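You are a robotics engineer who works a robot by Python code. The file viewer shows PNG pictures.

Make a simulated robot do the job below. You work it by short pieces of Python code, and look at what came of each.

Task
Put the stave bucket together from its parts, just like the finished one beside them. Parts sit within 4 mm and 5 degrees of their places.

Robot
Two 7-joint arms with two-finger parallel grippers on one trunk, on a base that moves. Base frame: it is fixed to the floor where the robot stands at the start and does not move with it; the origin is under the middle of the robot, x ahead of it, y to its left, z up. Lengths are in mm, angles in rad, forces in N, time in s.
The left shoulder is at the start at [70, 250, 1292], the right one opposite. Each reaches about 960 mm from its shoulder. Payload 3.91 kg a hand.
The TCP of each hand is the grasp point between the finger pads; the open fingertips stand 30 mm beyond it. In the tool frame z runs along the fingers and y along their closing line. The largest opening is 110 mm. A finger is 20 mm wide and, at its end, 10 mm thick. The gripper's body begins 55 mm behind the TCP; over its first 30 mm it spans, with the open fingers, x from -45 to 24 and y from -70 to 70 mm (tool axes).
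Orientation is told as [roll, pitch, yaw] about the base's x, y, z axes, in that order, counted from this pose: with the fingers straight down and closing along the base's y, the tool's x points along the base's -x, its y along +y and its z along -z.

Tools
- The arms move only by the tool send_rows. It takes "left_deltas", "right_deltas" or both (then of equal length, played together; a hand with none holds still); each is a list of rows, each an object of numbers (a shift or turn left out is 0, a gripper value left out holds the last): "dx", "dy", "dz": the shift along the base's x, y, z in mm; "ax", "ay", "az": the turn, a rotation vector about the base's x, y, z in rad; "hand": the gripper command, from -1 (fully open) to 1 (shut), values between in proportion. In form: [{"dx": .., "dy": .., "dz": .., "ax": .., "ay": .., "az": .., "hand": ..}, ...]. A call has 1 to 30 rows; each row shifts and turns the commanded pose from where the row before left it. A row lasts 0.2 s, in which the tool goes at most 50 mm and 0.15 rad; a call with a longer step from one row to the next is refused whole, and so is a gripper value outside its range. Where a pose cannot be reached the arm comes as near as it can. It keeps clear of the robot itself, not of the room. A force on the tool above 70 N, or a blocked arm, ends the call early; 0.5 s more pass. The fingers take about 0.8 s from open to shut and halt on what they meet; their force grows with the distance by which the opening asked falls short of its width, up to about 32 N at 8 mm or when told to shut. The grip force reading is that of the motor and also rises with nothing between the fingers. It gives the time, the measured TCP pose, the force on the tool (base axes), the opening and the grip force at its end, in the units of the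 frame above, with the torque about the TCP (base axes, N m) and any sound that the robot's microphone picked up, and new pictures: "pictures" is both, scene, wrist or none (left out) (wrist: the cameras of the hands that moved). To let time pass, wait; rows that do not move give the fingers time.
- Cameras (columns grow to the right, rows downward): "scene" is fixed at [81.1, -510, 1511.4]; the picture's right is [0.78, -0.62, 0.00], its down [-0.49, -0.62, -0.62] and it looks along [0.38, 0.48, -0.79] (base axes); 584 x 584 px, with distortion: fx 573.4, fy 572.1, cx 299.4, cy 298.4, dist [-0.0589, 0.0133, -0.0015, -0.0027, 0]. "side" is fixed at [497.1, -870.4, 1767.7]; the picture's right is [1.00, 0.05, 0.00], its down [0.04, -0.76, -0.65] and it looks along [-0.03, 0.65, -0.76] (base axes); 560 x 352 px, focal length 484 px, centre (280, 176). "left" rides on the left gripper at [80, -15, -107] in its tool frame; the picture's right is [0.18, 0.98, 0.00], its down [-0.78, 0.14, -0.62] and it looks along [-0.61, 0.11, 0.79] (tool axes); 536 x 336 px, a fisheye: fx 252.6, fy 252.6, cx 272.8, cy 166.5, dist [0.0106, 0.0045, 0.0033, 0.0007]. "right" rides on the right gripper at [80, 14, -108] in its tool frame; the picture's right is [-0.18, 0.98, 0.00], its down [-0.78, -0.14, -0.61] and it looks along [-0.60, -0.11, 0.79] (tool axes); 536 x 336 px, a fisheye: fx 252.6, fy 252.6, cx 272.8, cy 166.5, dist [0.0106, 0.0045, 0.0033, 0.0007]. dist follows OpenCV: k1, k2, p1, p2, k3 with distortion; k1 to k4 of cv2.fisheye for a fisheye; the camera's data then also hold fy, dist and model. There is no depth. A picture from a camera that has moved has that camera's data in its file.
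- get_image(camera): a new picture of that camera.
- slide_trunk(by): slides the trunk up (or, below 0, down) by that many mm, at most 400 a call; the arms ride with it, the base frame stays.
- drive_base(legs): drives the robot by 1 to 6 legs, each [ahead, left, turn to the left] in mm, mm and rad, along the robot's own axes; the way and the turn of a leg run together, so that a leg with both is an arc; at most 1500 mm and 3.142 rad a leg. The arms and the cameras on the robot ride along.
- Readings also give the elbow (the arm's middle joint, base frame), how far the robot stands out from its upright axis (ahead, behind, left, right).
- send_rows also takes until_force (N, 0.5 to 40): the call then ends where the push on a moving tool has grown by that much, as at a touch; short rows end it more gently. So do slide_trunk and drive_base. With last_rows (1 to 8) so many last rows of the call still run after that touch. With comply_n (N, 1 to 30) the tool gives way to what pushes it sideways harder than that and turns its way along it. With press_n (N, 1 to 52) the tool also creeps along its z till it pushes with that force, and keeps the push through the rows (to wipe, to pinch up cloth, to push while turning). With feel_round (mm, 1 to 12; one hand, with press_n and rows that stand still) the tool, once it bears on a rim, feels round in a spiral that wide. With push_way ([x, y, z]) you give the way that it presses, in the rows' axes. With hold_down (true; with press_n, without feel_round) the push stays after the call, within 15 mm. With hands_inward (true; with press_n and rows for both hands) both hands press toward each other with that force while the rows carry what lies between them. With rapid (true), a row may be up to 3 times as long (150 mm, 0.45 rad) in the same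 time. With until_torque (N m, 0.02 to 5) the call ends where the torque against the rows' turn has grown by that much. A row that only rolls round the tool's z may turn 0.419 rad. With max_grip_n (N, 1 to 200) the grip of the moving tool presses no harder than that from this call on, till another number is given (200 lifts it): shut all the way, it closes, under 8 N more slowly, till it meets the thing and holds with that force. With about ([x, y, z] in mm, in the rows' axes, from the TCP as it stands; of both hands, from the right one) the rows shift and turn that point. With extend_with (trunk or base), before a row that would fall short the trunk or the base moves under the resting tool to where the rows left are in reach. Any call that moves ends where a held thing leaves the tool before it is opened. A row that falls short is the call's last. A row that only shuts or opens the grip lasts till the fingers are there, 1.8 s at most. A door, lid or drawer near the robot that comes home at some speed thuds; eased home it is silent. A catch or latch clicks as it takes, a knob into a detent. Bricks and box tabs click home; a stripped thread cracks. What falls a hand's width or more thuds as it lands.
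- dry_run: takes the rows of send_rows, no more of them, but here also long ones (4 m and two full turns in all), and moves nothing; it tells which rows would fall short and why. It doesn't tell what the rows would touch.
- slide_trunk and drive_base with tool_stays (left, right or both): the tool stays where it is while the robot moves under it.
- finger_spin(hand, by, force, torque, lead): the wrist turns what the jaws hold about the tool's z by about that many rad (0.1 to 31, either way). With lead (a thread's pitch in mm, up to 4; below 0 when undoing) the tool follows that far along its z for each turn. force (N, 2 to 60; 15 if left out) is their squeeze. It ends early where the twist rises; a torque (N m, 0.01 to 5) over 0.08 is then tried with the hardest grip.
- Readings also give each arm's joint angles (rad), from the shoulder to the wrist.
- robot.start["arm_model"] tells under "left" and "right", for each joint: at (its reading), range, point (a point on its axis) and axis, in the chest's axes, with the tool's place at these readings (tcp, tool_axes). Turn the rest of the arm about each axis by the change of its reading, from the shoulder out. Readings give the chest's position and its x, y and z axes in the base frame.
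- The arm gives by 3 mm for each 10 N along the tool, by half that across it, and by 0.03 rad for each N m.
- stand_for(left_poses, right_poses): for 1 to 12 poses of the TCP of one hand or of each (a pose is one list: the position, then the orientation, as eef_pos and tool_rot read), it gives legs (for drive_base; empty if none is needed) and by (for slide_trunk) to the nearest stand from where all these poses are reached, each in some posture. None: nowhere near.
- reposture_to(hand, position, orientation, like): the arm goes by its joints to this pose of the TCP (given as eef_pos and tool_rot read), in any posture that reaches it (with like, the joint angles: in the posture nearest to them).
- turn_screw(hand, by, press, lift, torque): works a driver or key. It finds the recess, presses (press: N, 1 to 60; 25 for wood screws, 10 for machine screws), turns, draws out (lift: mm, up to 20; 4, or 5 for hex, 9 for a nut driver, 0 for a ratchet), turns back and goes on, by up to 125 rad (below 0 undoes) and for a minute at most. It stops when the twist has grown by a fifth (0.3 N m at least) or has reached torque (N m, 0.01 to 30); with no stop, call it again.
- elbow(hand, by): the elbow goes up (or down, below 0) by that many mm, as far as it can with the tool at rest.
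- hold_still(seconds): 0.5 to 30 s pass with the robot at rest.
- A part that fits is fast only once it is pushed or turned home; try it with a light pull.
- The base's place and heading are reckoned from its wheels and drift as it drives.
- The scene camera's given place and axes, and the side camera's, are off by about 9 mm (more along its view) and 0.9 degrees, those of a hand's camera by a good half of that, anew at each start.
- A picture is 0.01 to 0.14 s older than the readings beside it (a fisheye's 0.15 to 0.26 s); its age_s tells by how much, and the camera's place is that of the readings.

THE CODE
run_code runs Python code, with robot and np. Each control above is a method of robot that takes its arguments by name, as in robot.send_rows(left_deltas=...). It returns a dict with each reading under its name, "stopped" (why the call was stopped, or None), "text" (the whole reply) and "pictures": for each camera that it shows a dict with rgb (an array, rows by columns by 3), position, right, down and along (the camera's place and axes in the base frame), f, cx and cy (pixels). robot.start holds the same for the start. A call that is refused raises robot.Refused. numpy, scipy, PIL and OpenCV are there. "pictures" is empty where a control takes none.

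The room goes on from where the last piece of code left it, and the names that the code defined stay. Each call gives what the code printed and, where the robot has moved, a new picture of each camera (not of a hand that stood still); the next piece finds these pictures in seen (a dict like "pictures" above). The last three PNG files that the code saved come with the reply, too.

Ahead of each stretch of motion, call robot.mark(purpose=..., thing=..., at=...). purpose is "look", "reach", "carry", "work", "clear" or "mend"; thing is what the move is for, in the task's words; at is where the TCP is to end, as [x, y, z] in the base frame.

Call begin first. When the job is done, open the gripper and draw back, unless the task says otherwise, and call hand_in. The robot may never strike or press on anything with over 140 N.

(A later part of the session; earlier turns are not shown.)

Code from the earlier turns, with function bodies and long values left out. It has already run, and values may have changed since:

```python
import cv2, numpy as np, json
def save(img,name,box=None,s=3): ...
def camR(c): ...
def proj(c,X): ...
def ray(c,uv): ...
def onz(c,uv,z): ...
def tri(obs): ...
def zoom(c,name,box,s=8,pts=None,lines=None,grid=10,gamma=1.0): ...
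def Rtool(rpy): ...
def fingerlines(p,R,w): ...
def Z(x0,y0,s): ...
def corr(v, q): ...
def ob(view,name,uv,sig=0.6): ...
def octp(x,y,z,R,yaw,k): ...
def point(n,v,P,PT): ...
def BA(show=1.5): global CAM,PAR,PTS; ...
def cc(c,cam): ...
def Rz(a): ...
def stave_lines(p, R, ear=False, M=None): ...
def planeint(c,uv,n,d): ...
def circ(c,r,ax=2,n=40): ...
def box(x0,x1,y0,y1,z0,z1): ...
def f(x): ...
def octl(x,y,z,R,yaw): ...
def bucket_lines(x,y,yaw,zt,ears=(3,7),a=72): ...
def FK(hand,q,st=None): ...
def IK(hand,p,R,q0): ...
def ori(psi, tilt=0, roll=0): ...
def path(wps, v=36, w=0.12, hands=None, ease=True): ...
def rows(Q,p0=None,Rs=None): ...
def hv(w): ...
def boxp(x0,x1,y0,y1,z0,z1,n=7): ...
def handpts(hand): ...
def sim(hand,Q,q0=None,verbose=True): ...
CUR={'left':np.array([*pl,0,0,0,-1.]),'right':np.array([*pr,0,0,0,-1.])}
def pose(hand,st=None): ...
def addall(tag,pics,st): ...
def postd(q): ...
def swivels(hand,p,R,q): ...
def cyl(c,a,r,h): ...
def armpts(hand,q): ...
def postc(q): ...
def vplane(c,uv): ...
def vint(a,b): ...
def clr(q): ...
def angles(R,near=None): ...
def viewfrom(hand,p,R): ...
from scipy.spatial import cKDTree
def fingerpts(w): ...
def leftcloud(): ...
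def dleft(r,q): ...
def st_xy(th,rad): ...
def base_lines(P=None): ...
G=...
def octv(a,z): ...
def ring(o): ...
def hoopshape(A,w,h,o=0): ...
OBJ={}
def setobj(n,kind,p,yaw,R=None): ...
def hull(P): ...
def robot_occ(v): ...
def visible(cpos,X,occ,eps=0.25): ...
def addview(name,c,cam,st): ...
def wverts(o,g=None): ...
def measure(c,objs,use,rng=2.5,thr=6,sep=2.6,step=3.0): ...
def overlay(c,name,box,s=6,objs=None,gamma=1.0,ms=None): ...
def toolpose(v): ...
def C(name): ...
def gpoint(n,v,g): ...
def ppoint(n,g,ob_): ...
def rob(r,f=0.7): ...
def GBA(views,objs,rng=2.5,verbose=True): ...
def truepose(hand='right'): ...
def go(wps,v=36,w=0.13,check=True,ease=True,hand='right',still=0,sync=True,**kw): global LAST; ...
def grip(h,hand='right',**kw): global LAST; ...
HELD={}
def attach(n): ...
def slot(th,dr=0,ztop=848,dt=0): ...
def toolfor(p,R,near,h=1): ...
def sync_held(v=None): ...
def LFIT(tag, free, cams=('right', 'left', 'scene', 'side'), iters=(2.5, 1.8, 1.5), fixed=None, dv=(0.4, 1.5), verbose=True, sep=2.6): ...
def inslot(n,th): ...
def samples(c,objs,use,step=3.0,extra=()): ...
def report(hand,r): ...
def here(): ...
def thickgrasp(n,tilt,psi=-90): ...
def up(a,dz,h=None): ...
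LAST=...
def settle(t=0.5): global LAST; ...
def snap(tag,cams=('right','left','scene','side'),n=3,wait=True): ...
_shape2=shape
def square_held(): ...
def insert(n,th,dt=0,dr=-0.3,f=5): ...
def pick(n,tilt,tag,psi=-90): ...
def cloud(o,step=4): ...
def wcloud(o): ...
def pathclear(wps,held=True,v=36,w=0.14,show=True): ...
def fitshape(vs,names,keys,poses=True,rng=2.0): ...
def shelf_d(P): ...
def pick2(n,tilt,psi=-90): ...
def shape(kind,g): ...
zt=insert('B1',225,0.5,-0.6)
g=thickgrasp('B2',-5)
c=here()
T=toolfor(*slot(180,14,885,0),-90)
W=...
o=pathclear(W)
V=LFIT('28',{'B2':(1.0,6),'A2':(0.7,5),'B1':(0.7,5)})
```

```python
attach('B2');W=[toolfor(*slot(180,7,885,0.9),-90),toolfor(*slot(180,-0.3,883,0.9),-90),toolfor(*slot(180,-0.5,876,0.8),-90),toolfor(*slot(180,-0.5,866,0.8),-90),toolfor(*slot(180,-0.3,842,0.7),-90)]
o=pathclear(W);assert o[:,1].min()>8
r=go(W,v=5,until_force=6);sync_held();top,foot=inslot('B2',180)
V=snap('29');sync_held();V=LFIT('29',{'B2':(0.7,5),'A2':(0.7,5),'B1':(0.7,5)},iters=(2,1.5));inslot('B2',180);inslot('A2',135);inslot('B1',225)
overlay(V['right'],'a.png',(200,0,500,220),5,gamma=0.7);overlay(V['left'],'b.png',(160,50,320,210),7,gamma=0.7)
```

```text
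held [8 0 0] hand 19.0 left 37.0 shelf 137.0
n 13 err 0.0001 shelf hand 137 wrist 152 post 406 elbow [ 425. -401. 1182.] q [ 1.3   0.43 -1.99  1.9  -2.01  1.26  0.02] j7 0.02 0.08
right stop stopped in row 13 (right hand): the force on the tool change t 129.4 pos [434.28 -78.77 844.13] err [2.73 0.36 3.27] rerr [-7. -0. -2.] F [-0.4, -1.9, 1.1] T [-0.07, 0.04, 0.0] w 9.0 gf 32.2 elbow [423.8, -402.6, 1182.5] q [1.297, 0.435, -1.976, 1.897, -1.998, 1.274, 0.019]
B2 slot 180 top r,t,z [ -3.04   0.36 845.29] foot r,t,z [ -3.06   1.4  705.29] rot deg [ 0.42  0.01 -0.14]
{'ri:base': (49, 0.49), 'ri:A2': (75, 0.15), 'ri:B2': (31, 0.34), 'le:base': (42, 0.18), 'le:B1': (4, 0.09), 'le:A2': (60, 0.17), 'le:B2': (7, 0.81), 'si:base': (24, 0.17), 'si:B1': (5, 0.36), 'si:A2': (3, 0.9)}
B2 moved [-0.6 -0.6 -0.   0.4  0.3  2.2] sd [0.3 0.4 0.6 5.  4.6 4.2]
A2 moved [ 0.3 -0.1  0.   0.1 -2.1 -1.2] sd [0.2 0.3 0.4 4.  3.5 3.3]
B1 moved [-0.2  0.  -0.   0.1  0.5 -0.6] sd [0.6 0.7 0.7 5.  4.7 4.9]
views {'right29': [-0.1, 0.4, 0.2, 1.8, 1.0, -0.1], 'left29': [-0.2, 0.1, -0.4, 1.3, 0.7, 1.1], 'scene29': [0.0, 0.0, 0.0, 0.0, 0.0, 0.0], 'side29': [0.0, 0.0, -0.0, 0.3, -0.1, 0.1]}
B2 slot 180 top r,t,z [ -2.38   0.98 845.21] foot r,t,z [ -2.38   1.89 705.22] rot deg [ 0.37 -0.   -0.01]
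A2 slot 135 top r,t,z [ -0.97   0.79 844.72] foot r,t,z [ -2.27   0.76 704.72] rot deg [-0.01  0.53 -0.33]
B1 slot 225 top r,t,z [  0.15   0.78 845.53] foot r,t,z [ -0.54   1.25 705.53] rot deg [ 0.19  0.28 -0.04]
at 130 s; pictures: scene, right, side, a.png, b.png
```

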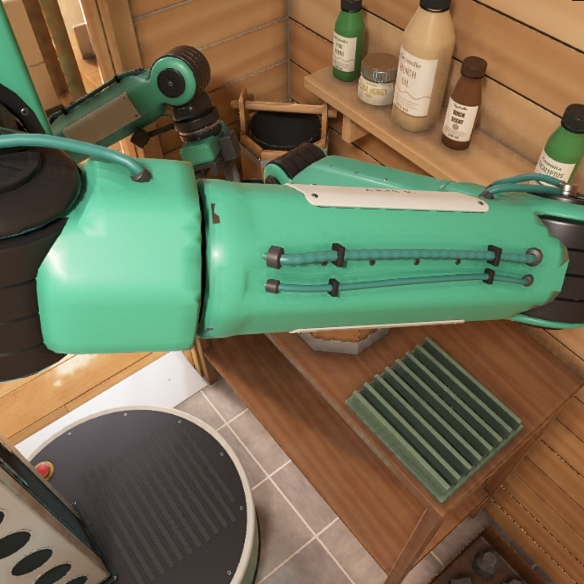

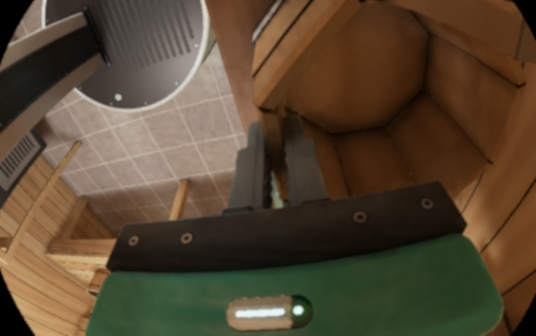

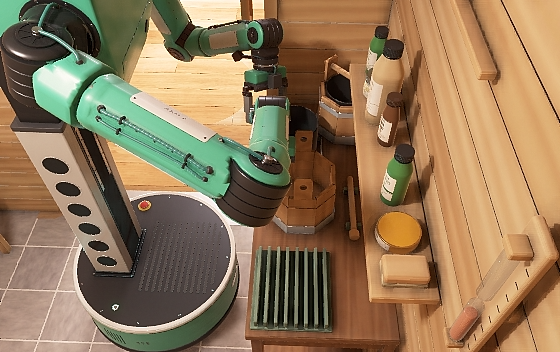

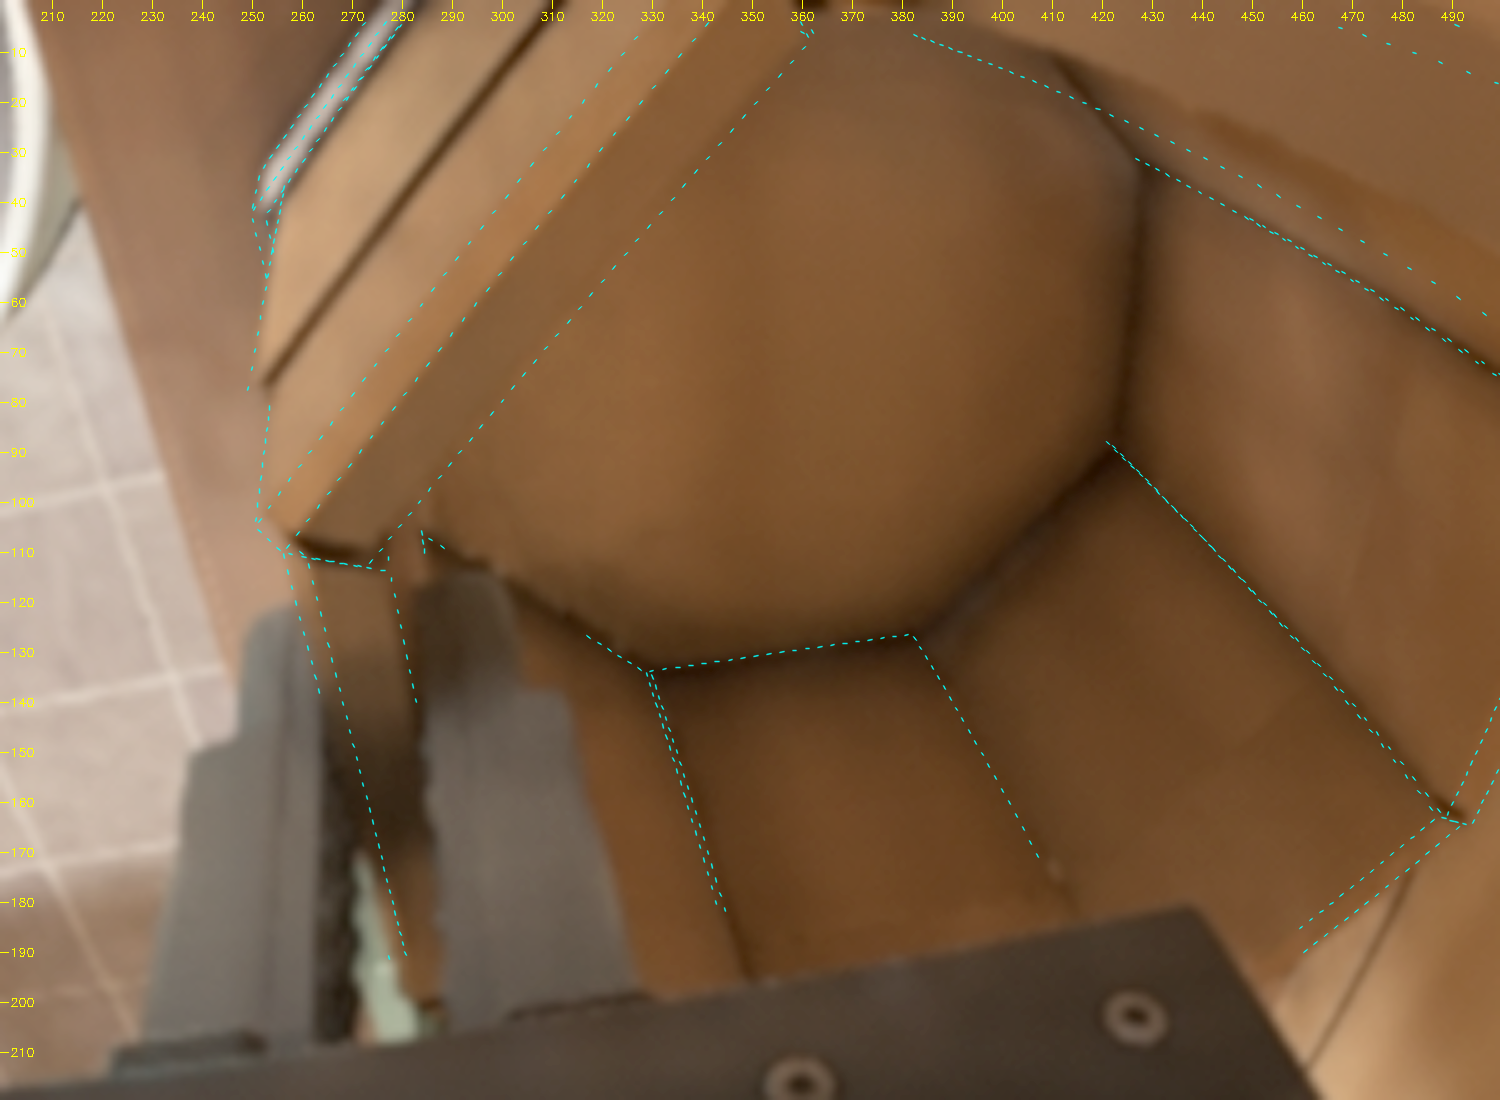

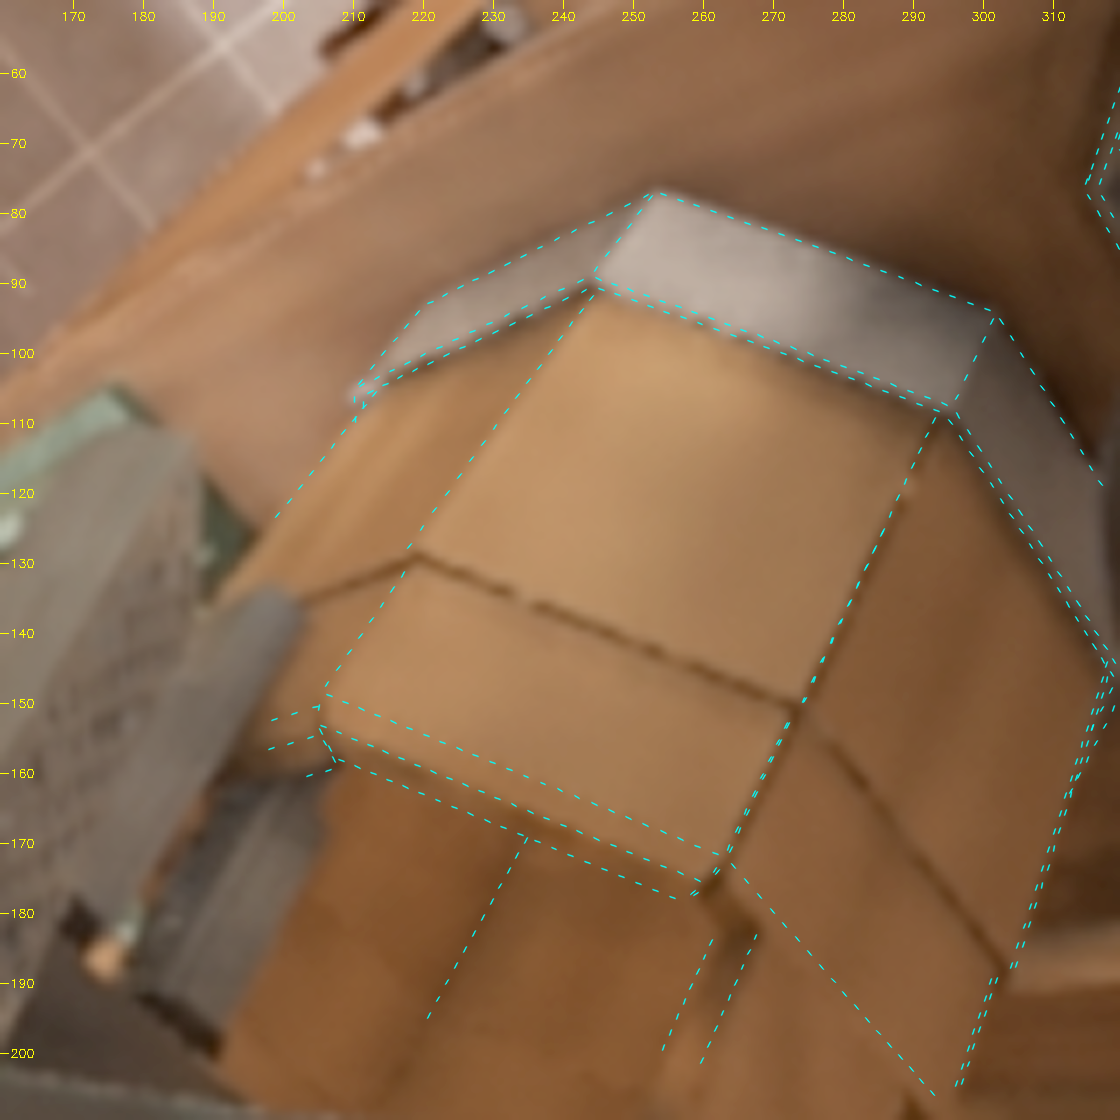

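```python
p,R=truepose('left');CUR['left']=np.array([*p,*angles(R),-1]);print(CUR['left'],LAST['left_joint angles'])
for t in ([290,20,860,-22,-50,0],[290,0,860,-20,-50,8],[290,0,880,-20,-42,12],[280,-10,870,-18,-45,18],[300,-20,870,-15,-48,18]):
    Q=path([CUR['left'],[355,55,900,-32,-27,16,-1],t+[-1]]);o=sim('left',Q,verbose=False)
    c=viewfrom('left',np.array(t[:3],float),ori(*t[3:]))
    print(t,o[-1,7:],o[-1,4:7].round(),[round(clr(q)[0]) for q in o[:,7:]],robot.dry_run(left_deltas=rows(Q))['text'])
    print('   ',c['position'].round(),FK('left',o[-1,7:])[2][5].round(),proj(c,[[425,-81,732],[425,-81,845],[590,-81,845],[510,-3,891],[510,-160,891],[510,-81,935]]).round().tolist())
```

```text
[406.66  92.06 906.94 -39.04 -16.81  17.84  -1.  ] [0.126, 0.325, -0.473, 2.162, 0.723, -1.789, 0.056]
[290, 20, 860, -22, -50, 0] [-0.57  0.18 -0.73  2.26 -0.54 -0.89  0.38] [-129.  310.  948.] [49, 51, 56, 57, 61, 68, 80, 96, 106] every row is in reach
    [161.  55. 867.] [155.  74. 982.] [[238.0, 64.0], [224.0, 152.0], [265.0, 164.0], [297.0, 198.0], [200.0, 183.0], [241.0, 220.0]]
[290, 0, 860, -20, -50, 8] [-0.53  0.19 -0.74  2.25 -0.39 -0.86  0.33] [-117.  313.  942.] [49, 51, 55, 60, 66, 77, 92, 103] every row is in reach
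    [164.  45. 868.] [164.  74. 981.] [[272.0, 65.0], [250.0, 154.0], [289.0, 169.0], [319.0, 207.0], [222.0, 183.0], [261.0, 223.0]]
[290, 0, 880, -20, -42, 12] [-0.43  0.21 -0.76  2.33 -0.21 -1.12  0.3 ] [-80. 319. 925.] [49, 50, 55, 61, 71, 86, 96] every row is in reach
    [169.  51. 906.] [ 187.   80. 1018.] [[283.0, 75.0], [258.0, 157.0], [295.0, 185.0], [325.0, 217.0], [227.0, 193.0], [264.0, 234.0]]
[280, -10, 870, -18, -45, 18] [-0.48  0.22 -0.74  2.3  -0.14 -0.96  0.26] [-98. 326. 934.] [49, 50, 54, 59, 65, 74, 83, 89] every row is in reach
    [160.  47. 888.] [177.  85. 998.] [[304.0, 81.0], [275.0, 162.0], [309.0, 188.0], [336.0, 224.0], [242.0, 192.0], [276.0, 235.0]]
[300, -20, 870, -15, -48, 18] [-0.47  0.17 -0.73  2.26 -0.21 -0.91  0.29] [-95. 306. 929.] [49, 50, 54, 61, 71, 84, 100, 109] every row is in reach
    [177.  31. 881.] [185.  71. 991.] [[304.0, 63.0], [272.0, 151.0], [306.0, 176.0], [336.0, 216.0], [236.0, 181.0], [272.0, 227.0]]
at 130 s; pictures: scene, side
```

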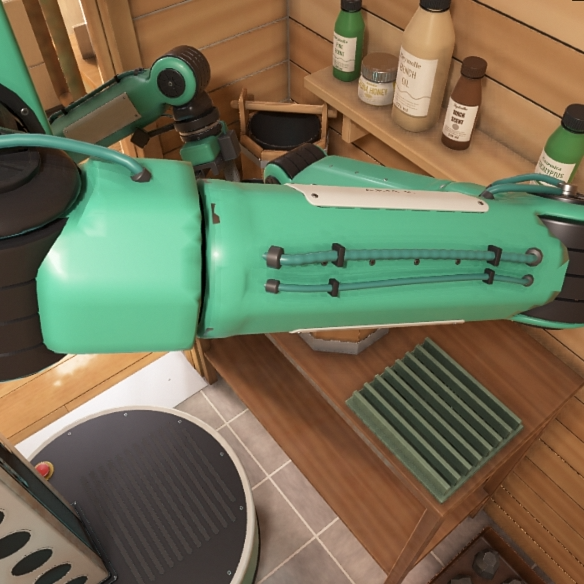

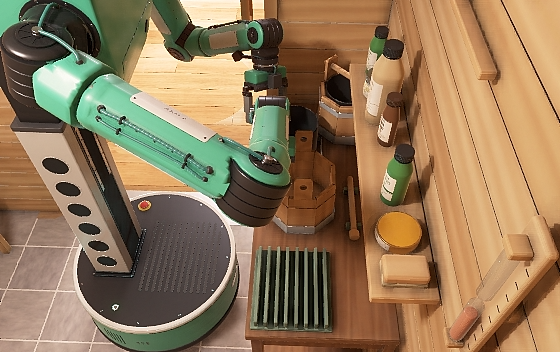

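```python
t=[292,12,862,-21,-50,6,-1]
Q=path([CUR['left'],[355,58,902,-32,-28,15,-1],t],v=30,w=0.11);rw=rows(Q);print(len(rw))
p,R=truepose();RT_=cKDTree(np.vstack([np.vstack([handpts('right'),fingerpts(10)])@R.T+p]+[wcloud(o) for o in OBJ.values()]))
print([round(RT_.query(np.vstack([handpts('left'),fingerpts(110)])@ori(*q[3:6]).T+q[:3])[0].min()) for q in Q])
robot.mark(purpose='clear',thing='left hand away from the liner',at=t[:3])
r=robot.send_rows(left_deltas=rw[:4]);LAST=r;cl_=clr(np.array(r['left_joint angles']));print(r['stopped'],r['left_elbow'],r['left_joint angles'],np.round(cl_))
assert not r['stopped'] and cl_[0]>35
r=robot.send_rows(left_deltas=rw[4:]);LAST=r;print(r['text']);print(np.round(clr(np.array(r['left_joint angles']))))
CUR['left']=Q[-1].copy()
```

```text
8
[43, 44, 40, 45, 54, 65, 75, 83, 87]
None [11.5, 356.8, 907.9] [-0.199, 0.304, -0.621, 2.36, 0.243, -1.4, 0.169] [ 56. 182. 184.]
clock: 133.2
left_eef_pos: [289.7, 11.2, 862.6]
left_tool_rot: [-0.099, -0.874, -0.368]
left_force: [-0.2, 0.8, -1.2]
left_wrist_torque: [-0.02, 0.01, 0.02]
left_gripper_width: 109.9
left_gripper_force: 0.1
left_joint angles: [-0.546, 0.204, -0.723, 2.274, -0.41, -0.867, 0.33]
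left_elbow: [-121.0, 317.5, 944.1]
right_eef_pos: [434.4, -78.5, 844.4]
right_tool_rot: [-0.004, -0.089, -1.56]
right_force: [-0.2, -0.8, 1.8]
right_wrist_torque: [0.0, 0.01, -0.02]
right_gripper_width: 9.0
right_gripper_force: 31.8
right_joint angles: [1.297, 0.435, -1.976, 1.897, -1.998, 1.271, 0.017]
right_elbow: [423.8, -402.6, 1182.5]
left joints allow a turn about the tool's z of: [5.236, -1.222]
trunk travel left (down, up): [-724.0, 216.0]
robot x, y, heading: [-1.6, -2.5, 0.001]
stands out: [503.0, 290.0, 400.0, 479.0]
chest position: [0.5, 0.4, 1290.3]
chest axes: [[1.0, 0.0, -0.0009], [0.0, 1.0, 0.0001], [0.0009, -0.0001, 1.0]]
stops so far: 4
[ 96. 228. 273.]
at 133 s; pictures: scene, left, side
```

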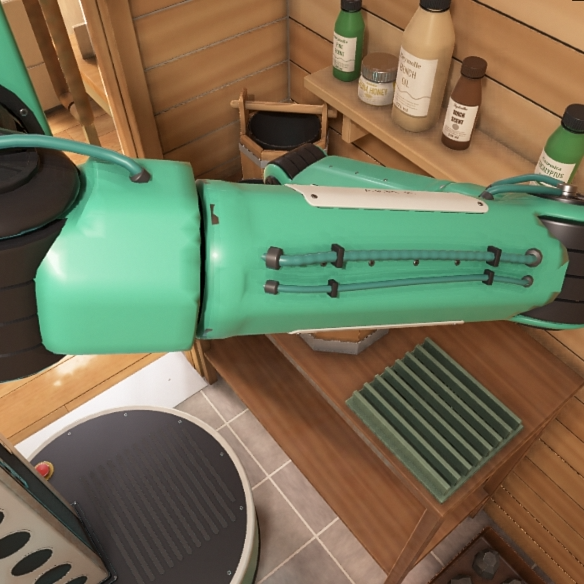

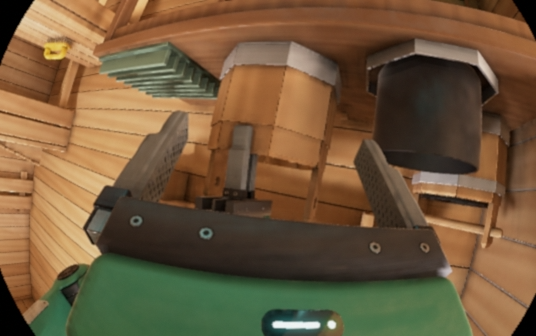

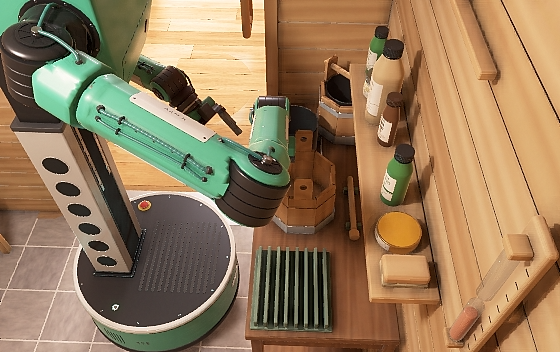

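```python
import inspect
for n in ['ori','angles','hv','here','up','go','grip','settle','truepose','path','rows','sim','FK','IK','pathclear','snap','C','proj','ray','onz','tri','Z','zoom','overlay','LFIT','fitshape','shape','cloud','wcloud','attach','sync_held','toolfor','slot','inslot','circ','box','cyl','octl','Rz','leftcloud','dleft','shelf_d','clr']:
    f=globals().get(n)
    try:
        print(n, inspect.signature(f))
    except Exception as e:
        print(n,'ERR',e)
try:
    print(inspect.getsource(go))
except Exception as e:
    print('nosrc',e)
print(G)
print({k:(np.round(v[0],1) if isinstance(v,(list,tuple)) else v) for k,v in OBJ.items()})
print(HELD)
print(here())
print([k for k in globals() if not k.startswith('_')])
```

```text
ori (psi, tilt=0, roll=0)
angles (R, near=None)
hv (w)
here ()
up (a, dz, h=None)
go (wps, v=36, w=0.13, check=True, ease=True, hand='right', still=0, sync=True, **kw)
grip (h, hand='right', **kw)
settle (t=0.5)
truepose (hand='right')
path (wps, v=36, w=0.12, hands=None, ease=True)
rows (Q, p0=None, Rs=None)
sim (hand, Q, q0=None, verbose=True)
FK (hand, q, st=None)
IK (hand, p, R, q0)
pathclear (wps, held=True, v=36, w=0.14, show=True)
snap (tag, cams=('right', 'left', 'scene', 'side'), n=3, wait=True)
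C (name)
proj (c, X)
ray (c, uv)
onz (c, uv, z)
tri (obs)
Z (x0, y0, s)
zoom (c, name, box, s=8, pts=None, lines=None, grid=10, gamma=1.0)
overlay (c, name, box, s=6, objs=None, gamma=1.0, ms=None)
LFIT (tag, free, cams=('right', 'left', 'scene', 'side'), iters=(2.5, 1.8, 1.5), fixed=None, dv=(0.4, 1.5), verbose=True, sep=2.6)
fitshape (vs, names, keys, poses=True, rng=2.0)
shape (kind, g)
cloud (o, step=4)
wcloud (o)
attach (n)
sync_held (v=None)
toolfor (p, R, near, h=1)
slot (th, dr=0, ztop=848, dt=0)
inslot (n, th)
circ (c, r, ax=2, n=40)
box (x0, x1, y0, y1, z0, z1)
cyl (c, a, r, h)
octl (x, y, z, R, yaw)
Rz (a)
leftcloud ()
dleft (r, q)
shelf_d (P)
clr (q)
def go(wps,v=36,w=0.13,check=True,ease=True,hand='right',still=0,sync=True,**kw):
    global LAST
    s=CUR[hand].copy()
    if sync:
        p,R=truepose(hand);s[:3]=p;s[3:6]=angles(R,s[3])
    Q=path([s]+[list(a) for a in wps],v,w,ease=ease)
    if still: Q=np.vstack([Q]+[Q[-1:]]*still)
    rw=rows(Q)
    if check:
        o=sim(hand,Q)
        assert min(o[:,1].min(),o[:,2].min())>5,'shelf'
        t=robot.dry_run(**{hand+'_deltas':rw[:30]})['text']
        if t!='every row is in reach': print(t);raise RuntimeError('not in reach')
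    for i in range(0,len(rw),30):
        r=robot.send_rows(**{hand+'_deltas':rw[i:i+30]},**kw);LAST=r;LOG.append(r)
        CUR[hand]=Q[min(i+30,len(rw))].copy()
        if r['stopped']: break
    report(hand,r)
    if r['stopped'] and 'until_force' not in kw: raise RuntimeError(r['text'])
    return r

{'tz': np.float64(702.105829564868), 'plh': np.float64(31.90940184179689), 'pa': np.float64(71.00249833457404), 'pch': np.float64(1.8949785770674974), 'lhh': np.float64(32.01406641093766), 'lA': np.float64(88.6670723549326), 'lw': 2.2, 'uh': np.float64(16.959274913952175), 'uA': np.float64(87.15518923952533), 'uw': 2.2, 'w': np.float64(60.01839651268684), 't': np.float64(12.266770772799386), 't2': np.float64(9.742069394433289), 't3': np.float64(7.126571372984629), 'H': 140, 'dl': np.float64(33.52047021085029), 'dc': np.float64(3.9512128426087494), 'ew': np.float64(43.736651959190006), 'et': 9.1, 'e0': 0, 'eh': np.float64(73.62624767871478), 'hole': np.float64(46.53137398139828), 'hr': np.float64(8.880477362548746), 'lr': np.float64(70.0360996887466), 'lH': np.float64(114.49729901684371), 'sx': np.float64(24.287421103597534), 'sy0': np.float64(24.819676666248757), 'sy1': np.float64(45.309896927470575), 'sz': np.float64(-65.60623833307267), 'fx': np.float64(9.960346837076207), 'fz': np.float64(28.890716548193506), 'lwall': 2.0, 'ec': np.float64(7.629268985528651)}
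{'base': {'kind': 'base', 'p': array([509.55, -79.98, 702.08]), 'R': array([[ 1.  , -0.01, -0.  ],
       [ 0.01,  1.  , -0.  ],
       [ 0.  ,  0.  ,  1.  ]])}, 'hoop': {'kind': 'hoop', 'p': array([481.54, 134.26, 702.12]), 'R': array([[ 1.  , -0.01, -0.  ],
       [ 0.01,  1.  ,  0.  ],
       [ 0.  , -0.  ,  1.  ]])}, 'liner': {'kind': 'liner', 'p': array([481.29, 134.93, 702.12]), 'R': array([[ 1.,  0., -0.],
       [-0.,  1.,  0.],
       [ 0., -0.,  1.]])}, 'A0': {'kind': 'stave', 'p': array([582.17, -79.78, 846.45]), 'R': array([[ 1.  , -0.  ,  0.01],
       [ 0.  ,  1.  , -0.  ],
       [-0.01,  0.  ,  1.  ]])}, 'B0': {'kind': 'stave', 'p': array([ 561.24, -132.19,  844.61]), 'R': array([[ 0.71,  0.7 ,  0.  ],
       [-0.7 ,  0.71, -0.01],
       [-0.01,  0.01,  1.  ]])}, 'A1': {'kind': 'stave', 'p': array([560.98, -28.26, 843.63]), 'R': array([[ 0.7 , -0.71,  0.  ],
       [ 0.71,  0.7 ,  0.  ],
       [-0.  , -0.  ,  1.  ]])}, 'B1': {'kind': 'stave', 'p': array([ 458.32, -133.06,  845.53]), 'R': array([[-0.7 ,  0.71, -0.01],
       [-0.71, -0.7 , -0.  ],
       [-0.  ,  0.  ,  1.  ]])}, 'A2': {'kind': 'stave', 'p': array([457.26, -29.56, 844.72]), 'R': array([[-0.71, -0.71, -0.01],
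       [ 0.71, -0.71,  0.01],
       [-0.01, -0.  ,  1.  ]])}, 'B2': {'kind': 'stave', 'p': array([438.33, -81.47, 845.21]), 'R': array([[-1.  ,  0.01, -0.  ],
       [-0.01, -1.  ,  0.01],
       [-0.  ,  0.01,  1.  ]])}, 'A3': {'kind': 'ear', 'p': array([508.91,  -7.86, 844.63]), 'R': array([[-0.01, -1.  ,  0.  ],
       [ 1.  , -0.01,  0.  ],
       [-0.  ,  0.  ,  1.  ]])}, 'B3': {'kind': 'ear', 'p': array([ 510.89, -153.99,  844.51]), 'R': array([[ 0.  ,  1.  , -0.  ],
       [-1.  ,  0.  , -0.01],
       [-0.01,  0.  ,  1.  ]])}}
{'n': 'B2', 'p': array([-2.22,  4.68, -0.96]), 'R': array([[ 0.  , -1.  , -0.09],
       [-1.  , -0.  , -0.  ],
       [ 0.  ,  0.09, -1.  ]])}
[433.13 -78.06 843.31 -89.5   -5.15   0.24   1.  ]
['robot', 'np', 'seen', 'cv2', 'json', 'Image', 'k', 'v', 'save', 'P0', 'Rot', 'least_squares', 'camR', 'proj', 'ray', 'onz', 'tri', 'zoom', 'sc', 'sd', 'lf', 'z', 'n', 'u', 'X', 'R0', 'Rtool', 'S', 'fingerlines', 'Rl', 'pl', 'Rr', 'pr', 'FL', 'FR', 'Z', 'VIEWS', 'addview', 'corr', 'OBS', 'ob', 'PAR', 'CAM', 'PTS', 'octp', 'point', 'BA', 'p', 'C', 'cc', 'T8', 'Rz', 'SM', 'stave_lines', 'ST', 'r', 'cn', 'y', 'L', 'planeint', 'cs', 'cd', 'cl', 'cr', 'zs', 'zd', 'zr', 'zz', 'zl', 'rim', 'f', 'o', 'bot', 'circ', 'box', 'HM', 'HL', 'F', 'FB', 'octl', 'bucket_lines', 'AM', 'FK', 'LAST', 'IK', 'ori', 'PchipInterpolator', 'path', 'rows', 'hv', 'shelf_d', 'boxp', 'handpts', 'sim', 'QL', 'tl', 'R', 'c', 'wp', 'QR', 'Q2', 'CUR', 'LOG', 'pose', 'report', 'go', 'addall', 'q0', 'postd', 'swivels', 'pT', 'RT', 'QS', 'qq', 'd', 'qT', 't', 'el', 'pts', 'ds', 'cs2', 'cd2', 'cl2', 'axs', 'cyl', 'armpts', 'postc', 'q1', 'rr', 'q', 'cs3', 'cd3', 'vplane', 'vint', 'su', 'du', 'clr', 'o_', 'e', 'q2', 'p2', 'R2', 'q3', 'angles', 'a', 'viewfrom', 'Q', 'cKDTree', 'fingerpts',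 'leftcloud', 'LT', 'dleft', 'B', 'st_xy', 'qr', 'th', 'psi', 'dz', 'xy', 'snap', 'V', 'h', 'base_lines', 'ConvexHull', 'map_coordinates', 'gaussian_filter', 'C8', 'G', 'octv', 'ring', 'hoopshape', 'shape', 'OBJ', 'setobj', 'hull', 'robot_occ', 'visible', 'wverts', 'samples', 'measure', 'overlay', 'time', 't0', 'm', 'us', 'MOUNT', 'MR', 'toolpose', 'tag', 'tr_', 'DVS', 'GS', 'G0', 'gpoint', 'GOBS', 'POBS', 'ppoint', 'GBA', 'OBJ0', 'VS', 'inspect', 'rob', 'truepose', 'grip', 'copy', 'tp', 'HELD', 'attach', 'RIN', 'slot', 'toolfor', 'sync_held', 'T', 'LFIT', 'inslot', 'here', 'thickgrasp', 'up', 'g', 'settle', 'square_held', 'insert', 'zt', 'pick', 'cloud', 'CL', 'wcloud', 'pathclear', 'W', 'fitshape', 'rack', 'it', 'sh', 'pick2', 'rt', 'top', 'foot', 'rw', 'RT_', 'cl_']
at 133 s; pictures: none, as the robot has not moved
```

```python
V=snap('40',wait=False)
for k in ['side','left','scene']:
    zoom(V[k],f'/tmp/{k}.png',(0,0,V[k]['rgb'].shape[1],V[k]['rgb'].shape[0]),2,grid=50)
```

```text
at 133 s; pictures: side.png, left.png, scene.png
```

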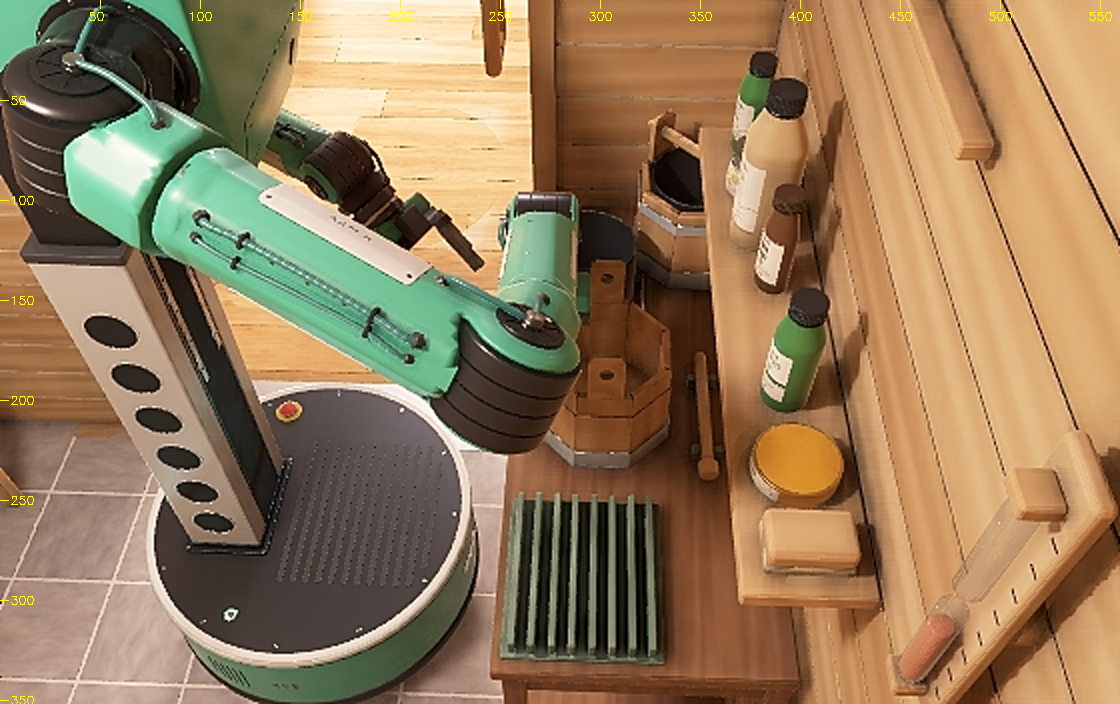

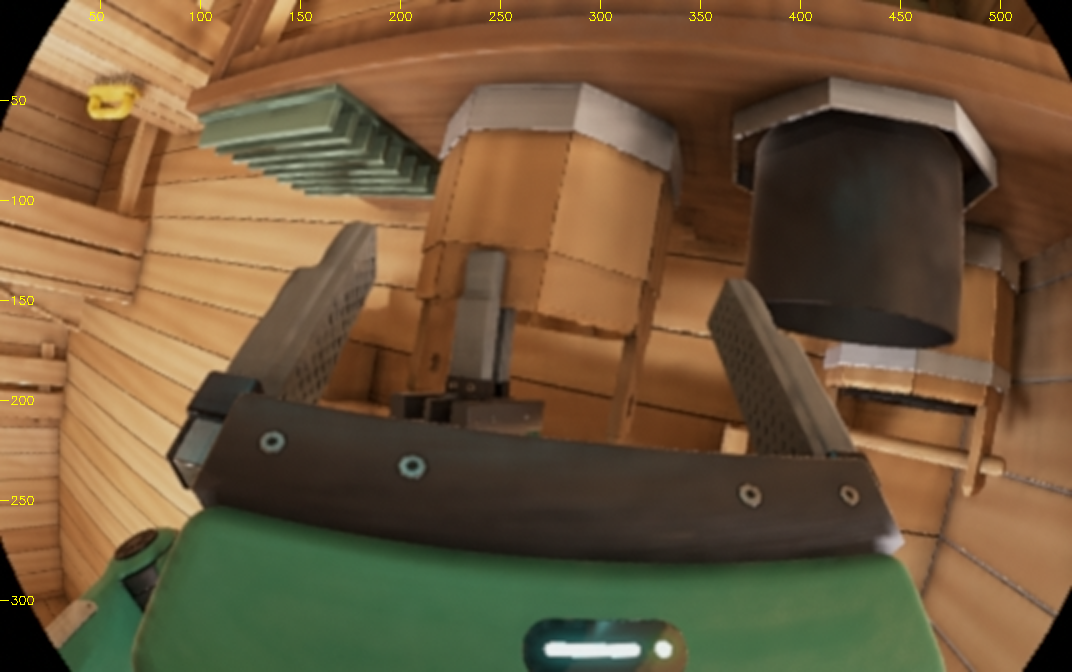

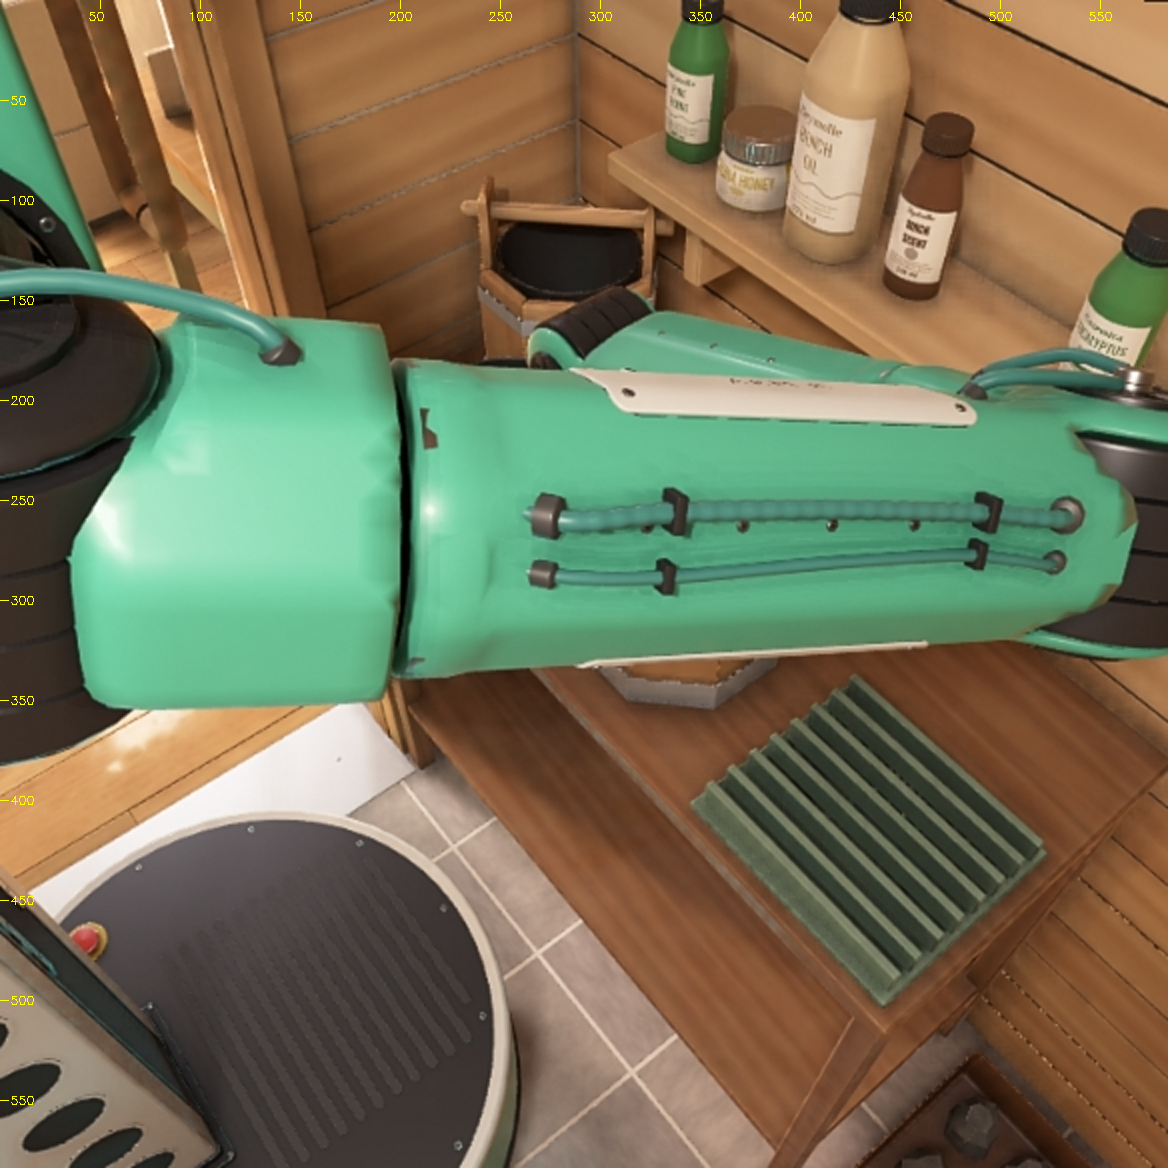

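```python
LT=cKDTree(leftcloud())
robot.mark(purpose='clear',thing='stave',at=[430,-76,895])
grip(hv(28))
h=hv(28);s=here()
pre=[412.3,134.9,862,-90,0,0,h]
wps=[up(s,30),[431,-74,897,-90,-3,0,h],[420,20,905,-90,0,0,h],[412.5,128,885,-90,0,0,h],pre]
wps[0][1]+=-2
o=pathclear(wps,held=False);print(o[:,1].round())
```

```text
right stop  t 133.9 pos [433.31 -78.55 843.31] err [1.75 0.58 2.46] rerr [-3.  4. -3.] F [-0.4, 0.2, 0.1] T [0.01, 0.01, 0.01] w 28.1 gf 0.0 elbow [421.6, -404.0, 1179.9] q [1.297, 0.436, -1.976, 1.897, -1.997, 1.271, 0.016]
held [0 0 0 0 0 0 0 0 0] hand 7.0 left 51.0 shelf 135.0
[ 7.  9.  9. 14. 24. 27. 29. 30. 33. 40. 49. 57. 54. 51. 47. 41. 27. 20.]
at 134 s; pictures: scene, right, side
```

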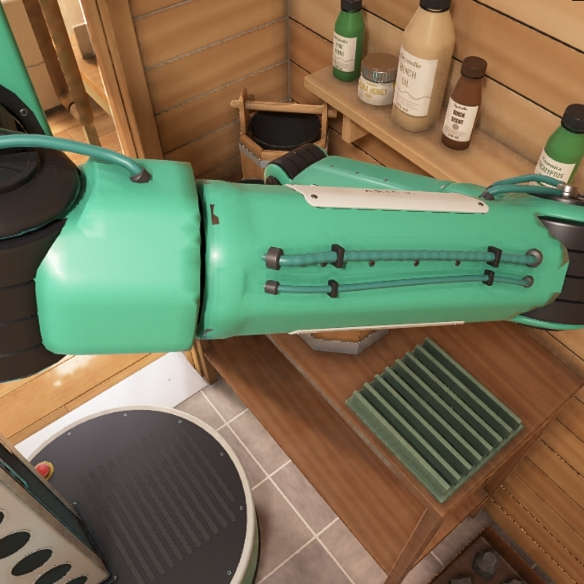

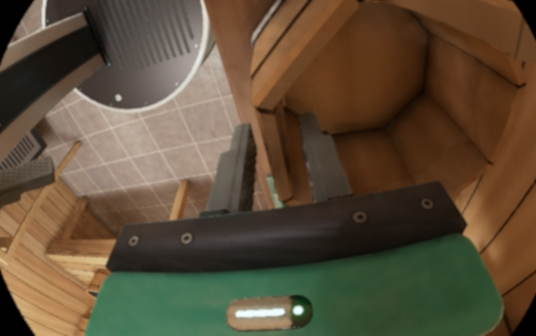

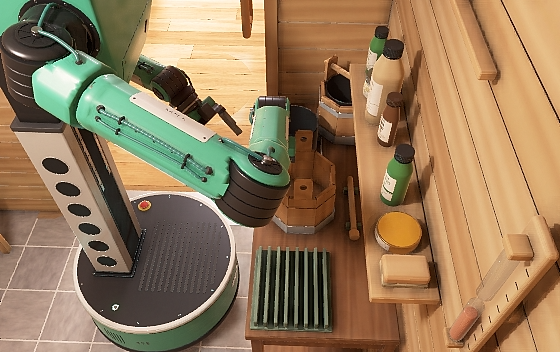

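```python
robot.mark(purpose='reach',thing='liner',at=[412,135,835])
go(wps)
V=snap('41')
V=LFIT('41',{'liner':(2,2,0.3,1,1,0.1),'hoop':(2,2,0.3,1,1,15)})
print(OBJ['liner']['p'],OBJ['hoop']['p'])
overlay(V['right'],'/tmp/a.png',(180,0,536,230),3,gamma=0.7)
overlay(V['left'],'/tmp/b.png',(190,20,520,230),3,gamma=0.7)
```

```text
n 9 err 0.0000 shelf hand 135 wrist 150 post 208 elbow [ 445. -219. 1155.] q [ 1.24 -0.03 -1.87  1.6  -1.92  1.31  0.15] j7 0.01 0.16
right stop  t 136.1 pos [411.79 132.48 863.35] err [-0.51 -2.42  1.35] rerr [-5. -1.  2.] F [0.7, -0.1, 0.4] T [0.0, 0.02, -0.01] w 28.1 gf 0.1 elbow [448.1, -221.3, 1154.5] q [1.236, -0.023, -1.862, 1.602, -1.93, 1.319, 0.148]
{'ri:base': (5, 0.15), 'ri:hoop': (18, 0.13), 'ri:liner': (141, 0.31), 'le:base': (64, 0.15), 'le:hoop': (59, 0.14), 'le:liner': (31, 0.78), 'sc:base': (41, 0.09), 'si:base': (28, 0.14), 'si:hoop': (3, 0.3), 'si:liner': (10, 0.26)}
liner moved [-1.2  0.1  0.3 -0.2  0.3  0. ] sd [0.4 0.3 0.2 1.  0.9 0.1]
hoop moved [-0.6  1.1 -0.  -0.   0.   7.8] sd [0.5 0.4 0.3 1.  1.  5.1]
views {'right41': [0.4, 0.3, 0.0, 0.3, -1.3, -0.7], 'left41': [-0.1, -0.0, 0.1, 1.3, 0.1, 1.4], 'scene41': [0.0, -0.0, -0.0, -0.0, 0.0, -0.1], 'side41': [0.0, 0.0, -0.0, 0.0, 0.0, -0.1]}
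[480.11 135.02 702.44] [480.99 135.32 702.11]
at 137 s; pictures: scene, right, side, a.png, b.png
```

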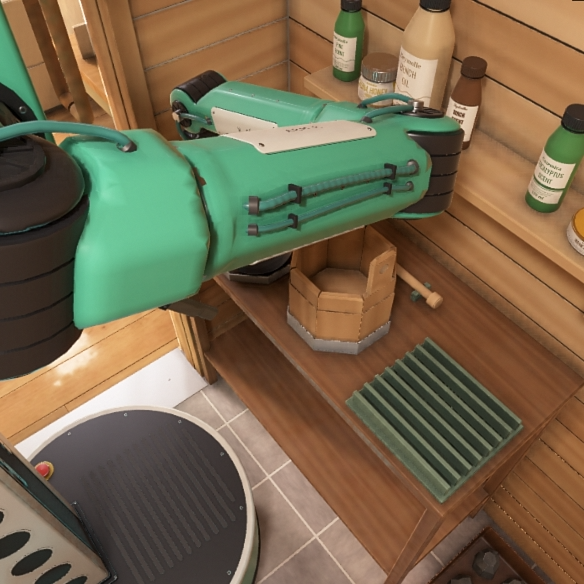

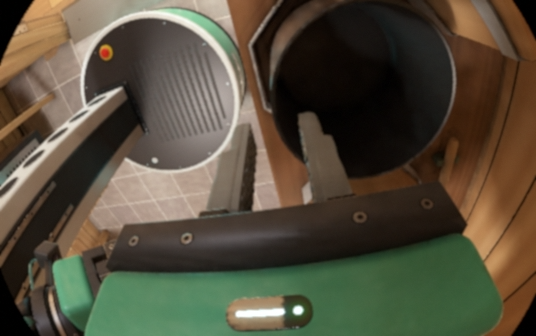

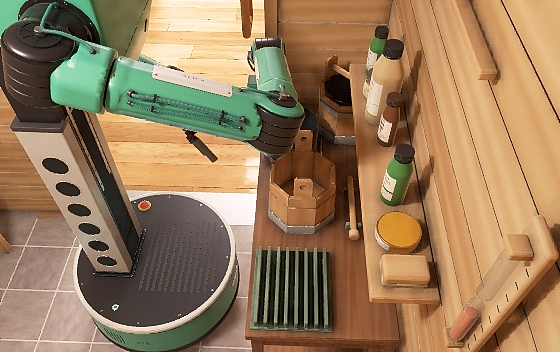

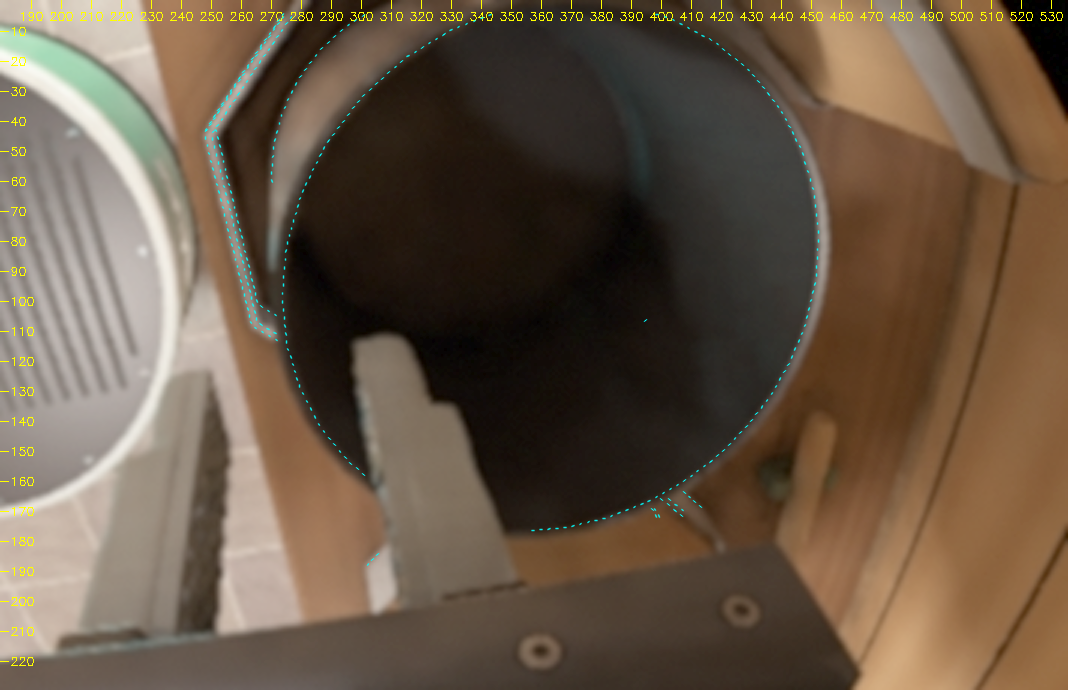

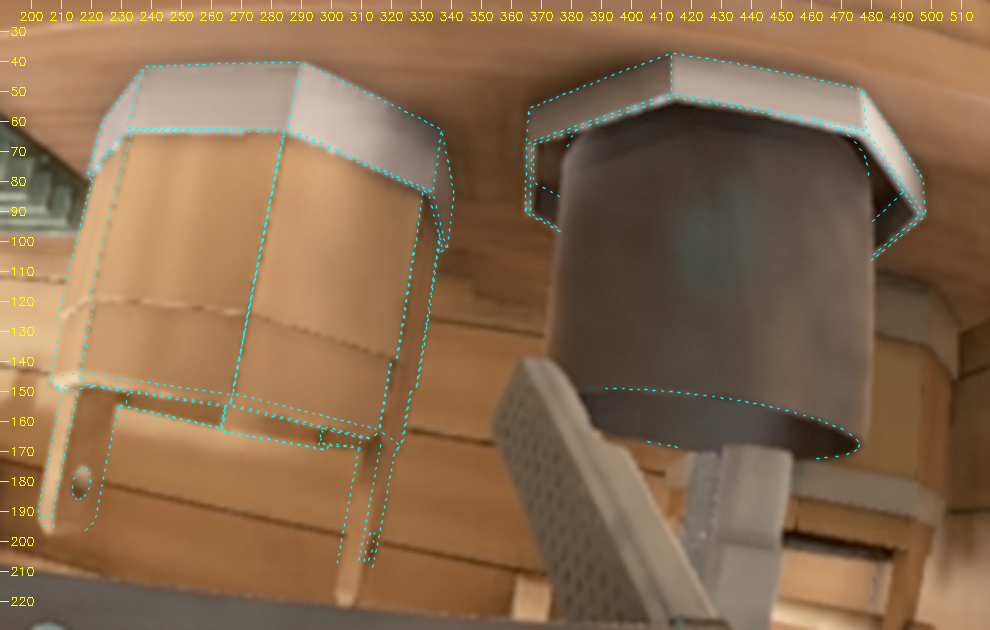

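```python
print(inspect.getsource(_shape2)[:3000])
c=C('right41');o=OBJ['liner']
zoom(c,'/tmp/a.png',(255,0,470,190),5,gamma=0.6,lines=[proj(c,circ((481.3,134.9,816.6),r,n=90)) for r in (70,)])
overlay(C('scene41'),'/tmp/b.png',(270,215,460,365),6,gamma=0.8)
overlay(C('side41'),'/tmp/c.png',(255,120,375,250),8,gamma=0.8)
```

```text
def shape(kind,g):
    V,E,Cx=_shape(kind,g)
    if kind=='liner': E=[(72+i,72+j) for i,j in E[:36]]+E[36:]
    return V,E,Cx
at 137 s; pictures: a.png, b.png, c.png
```

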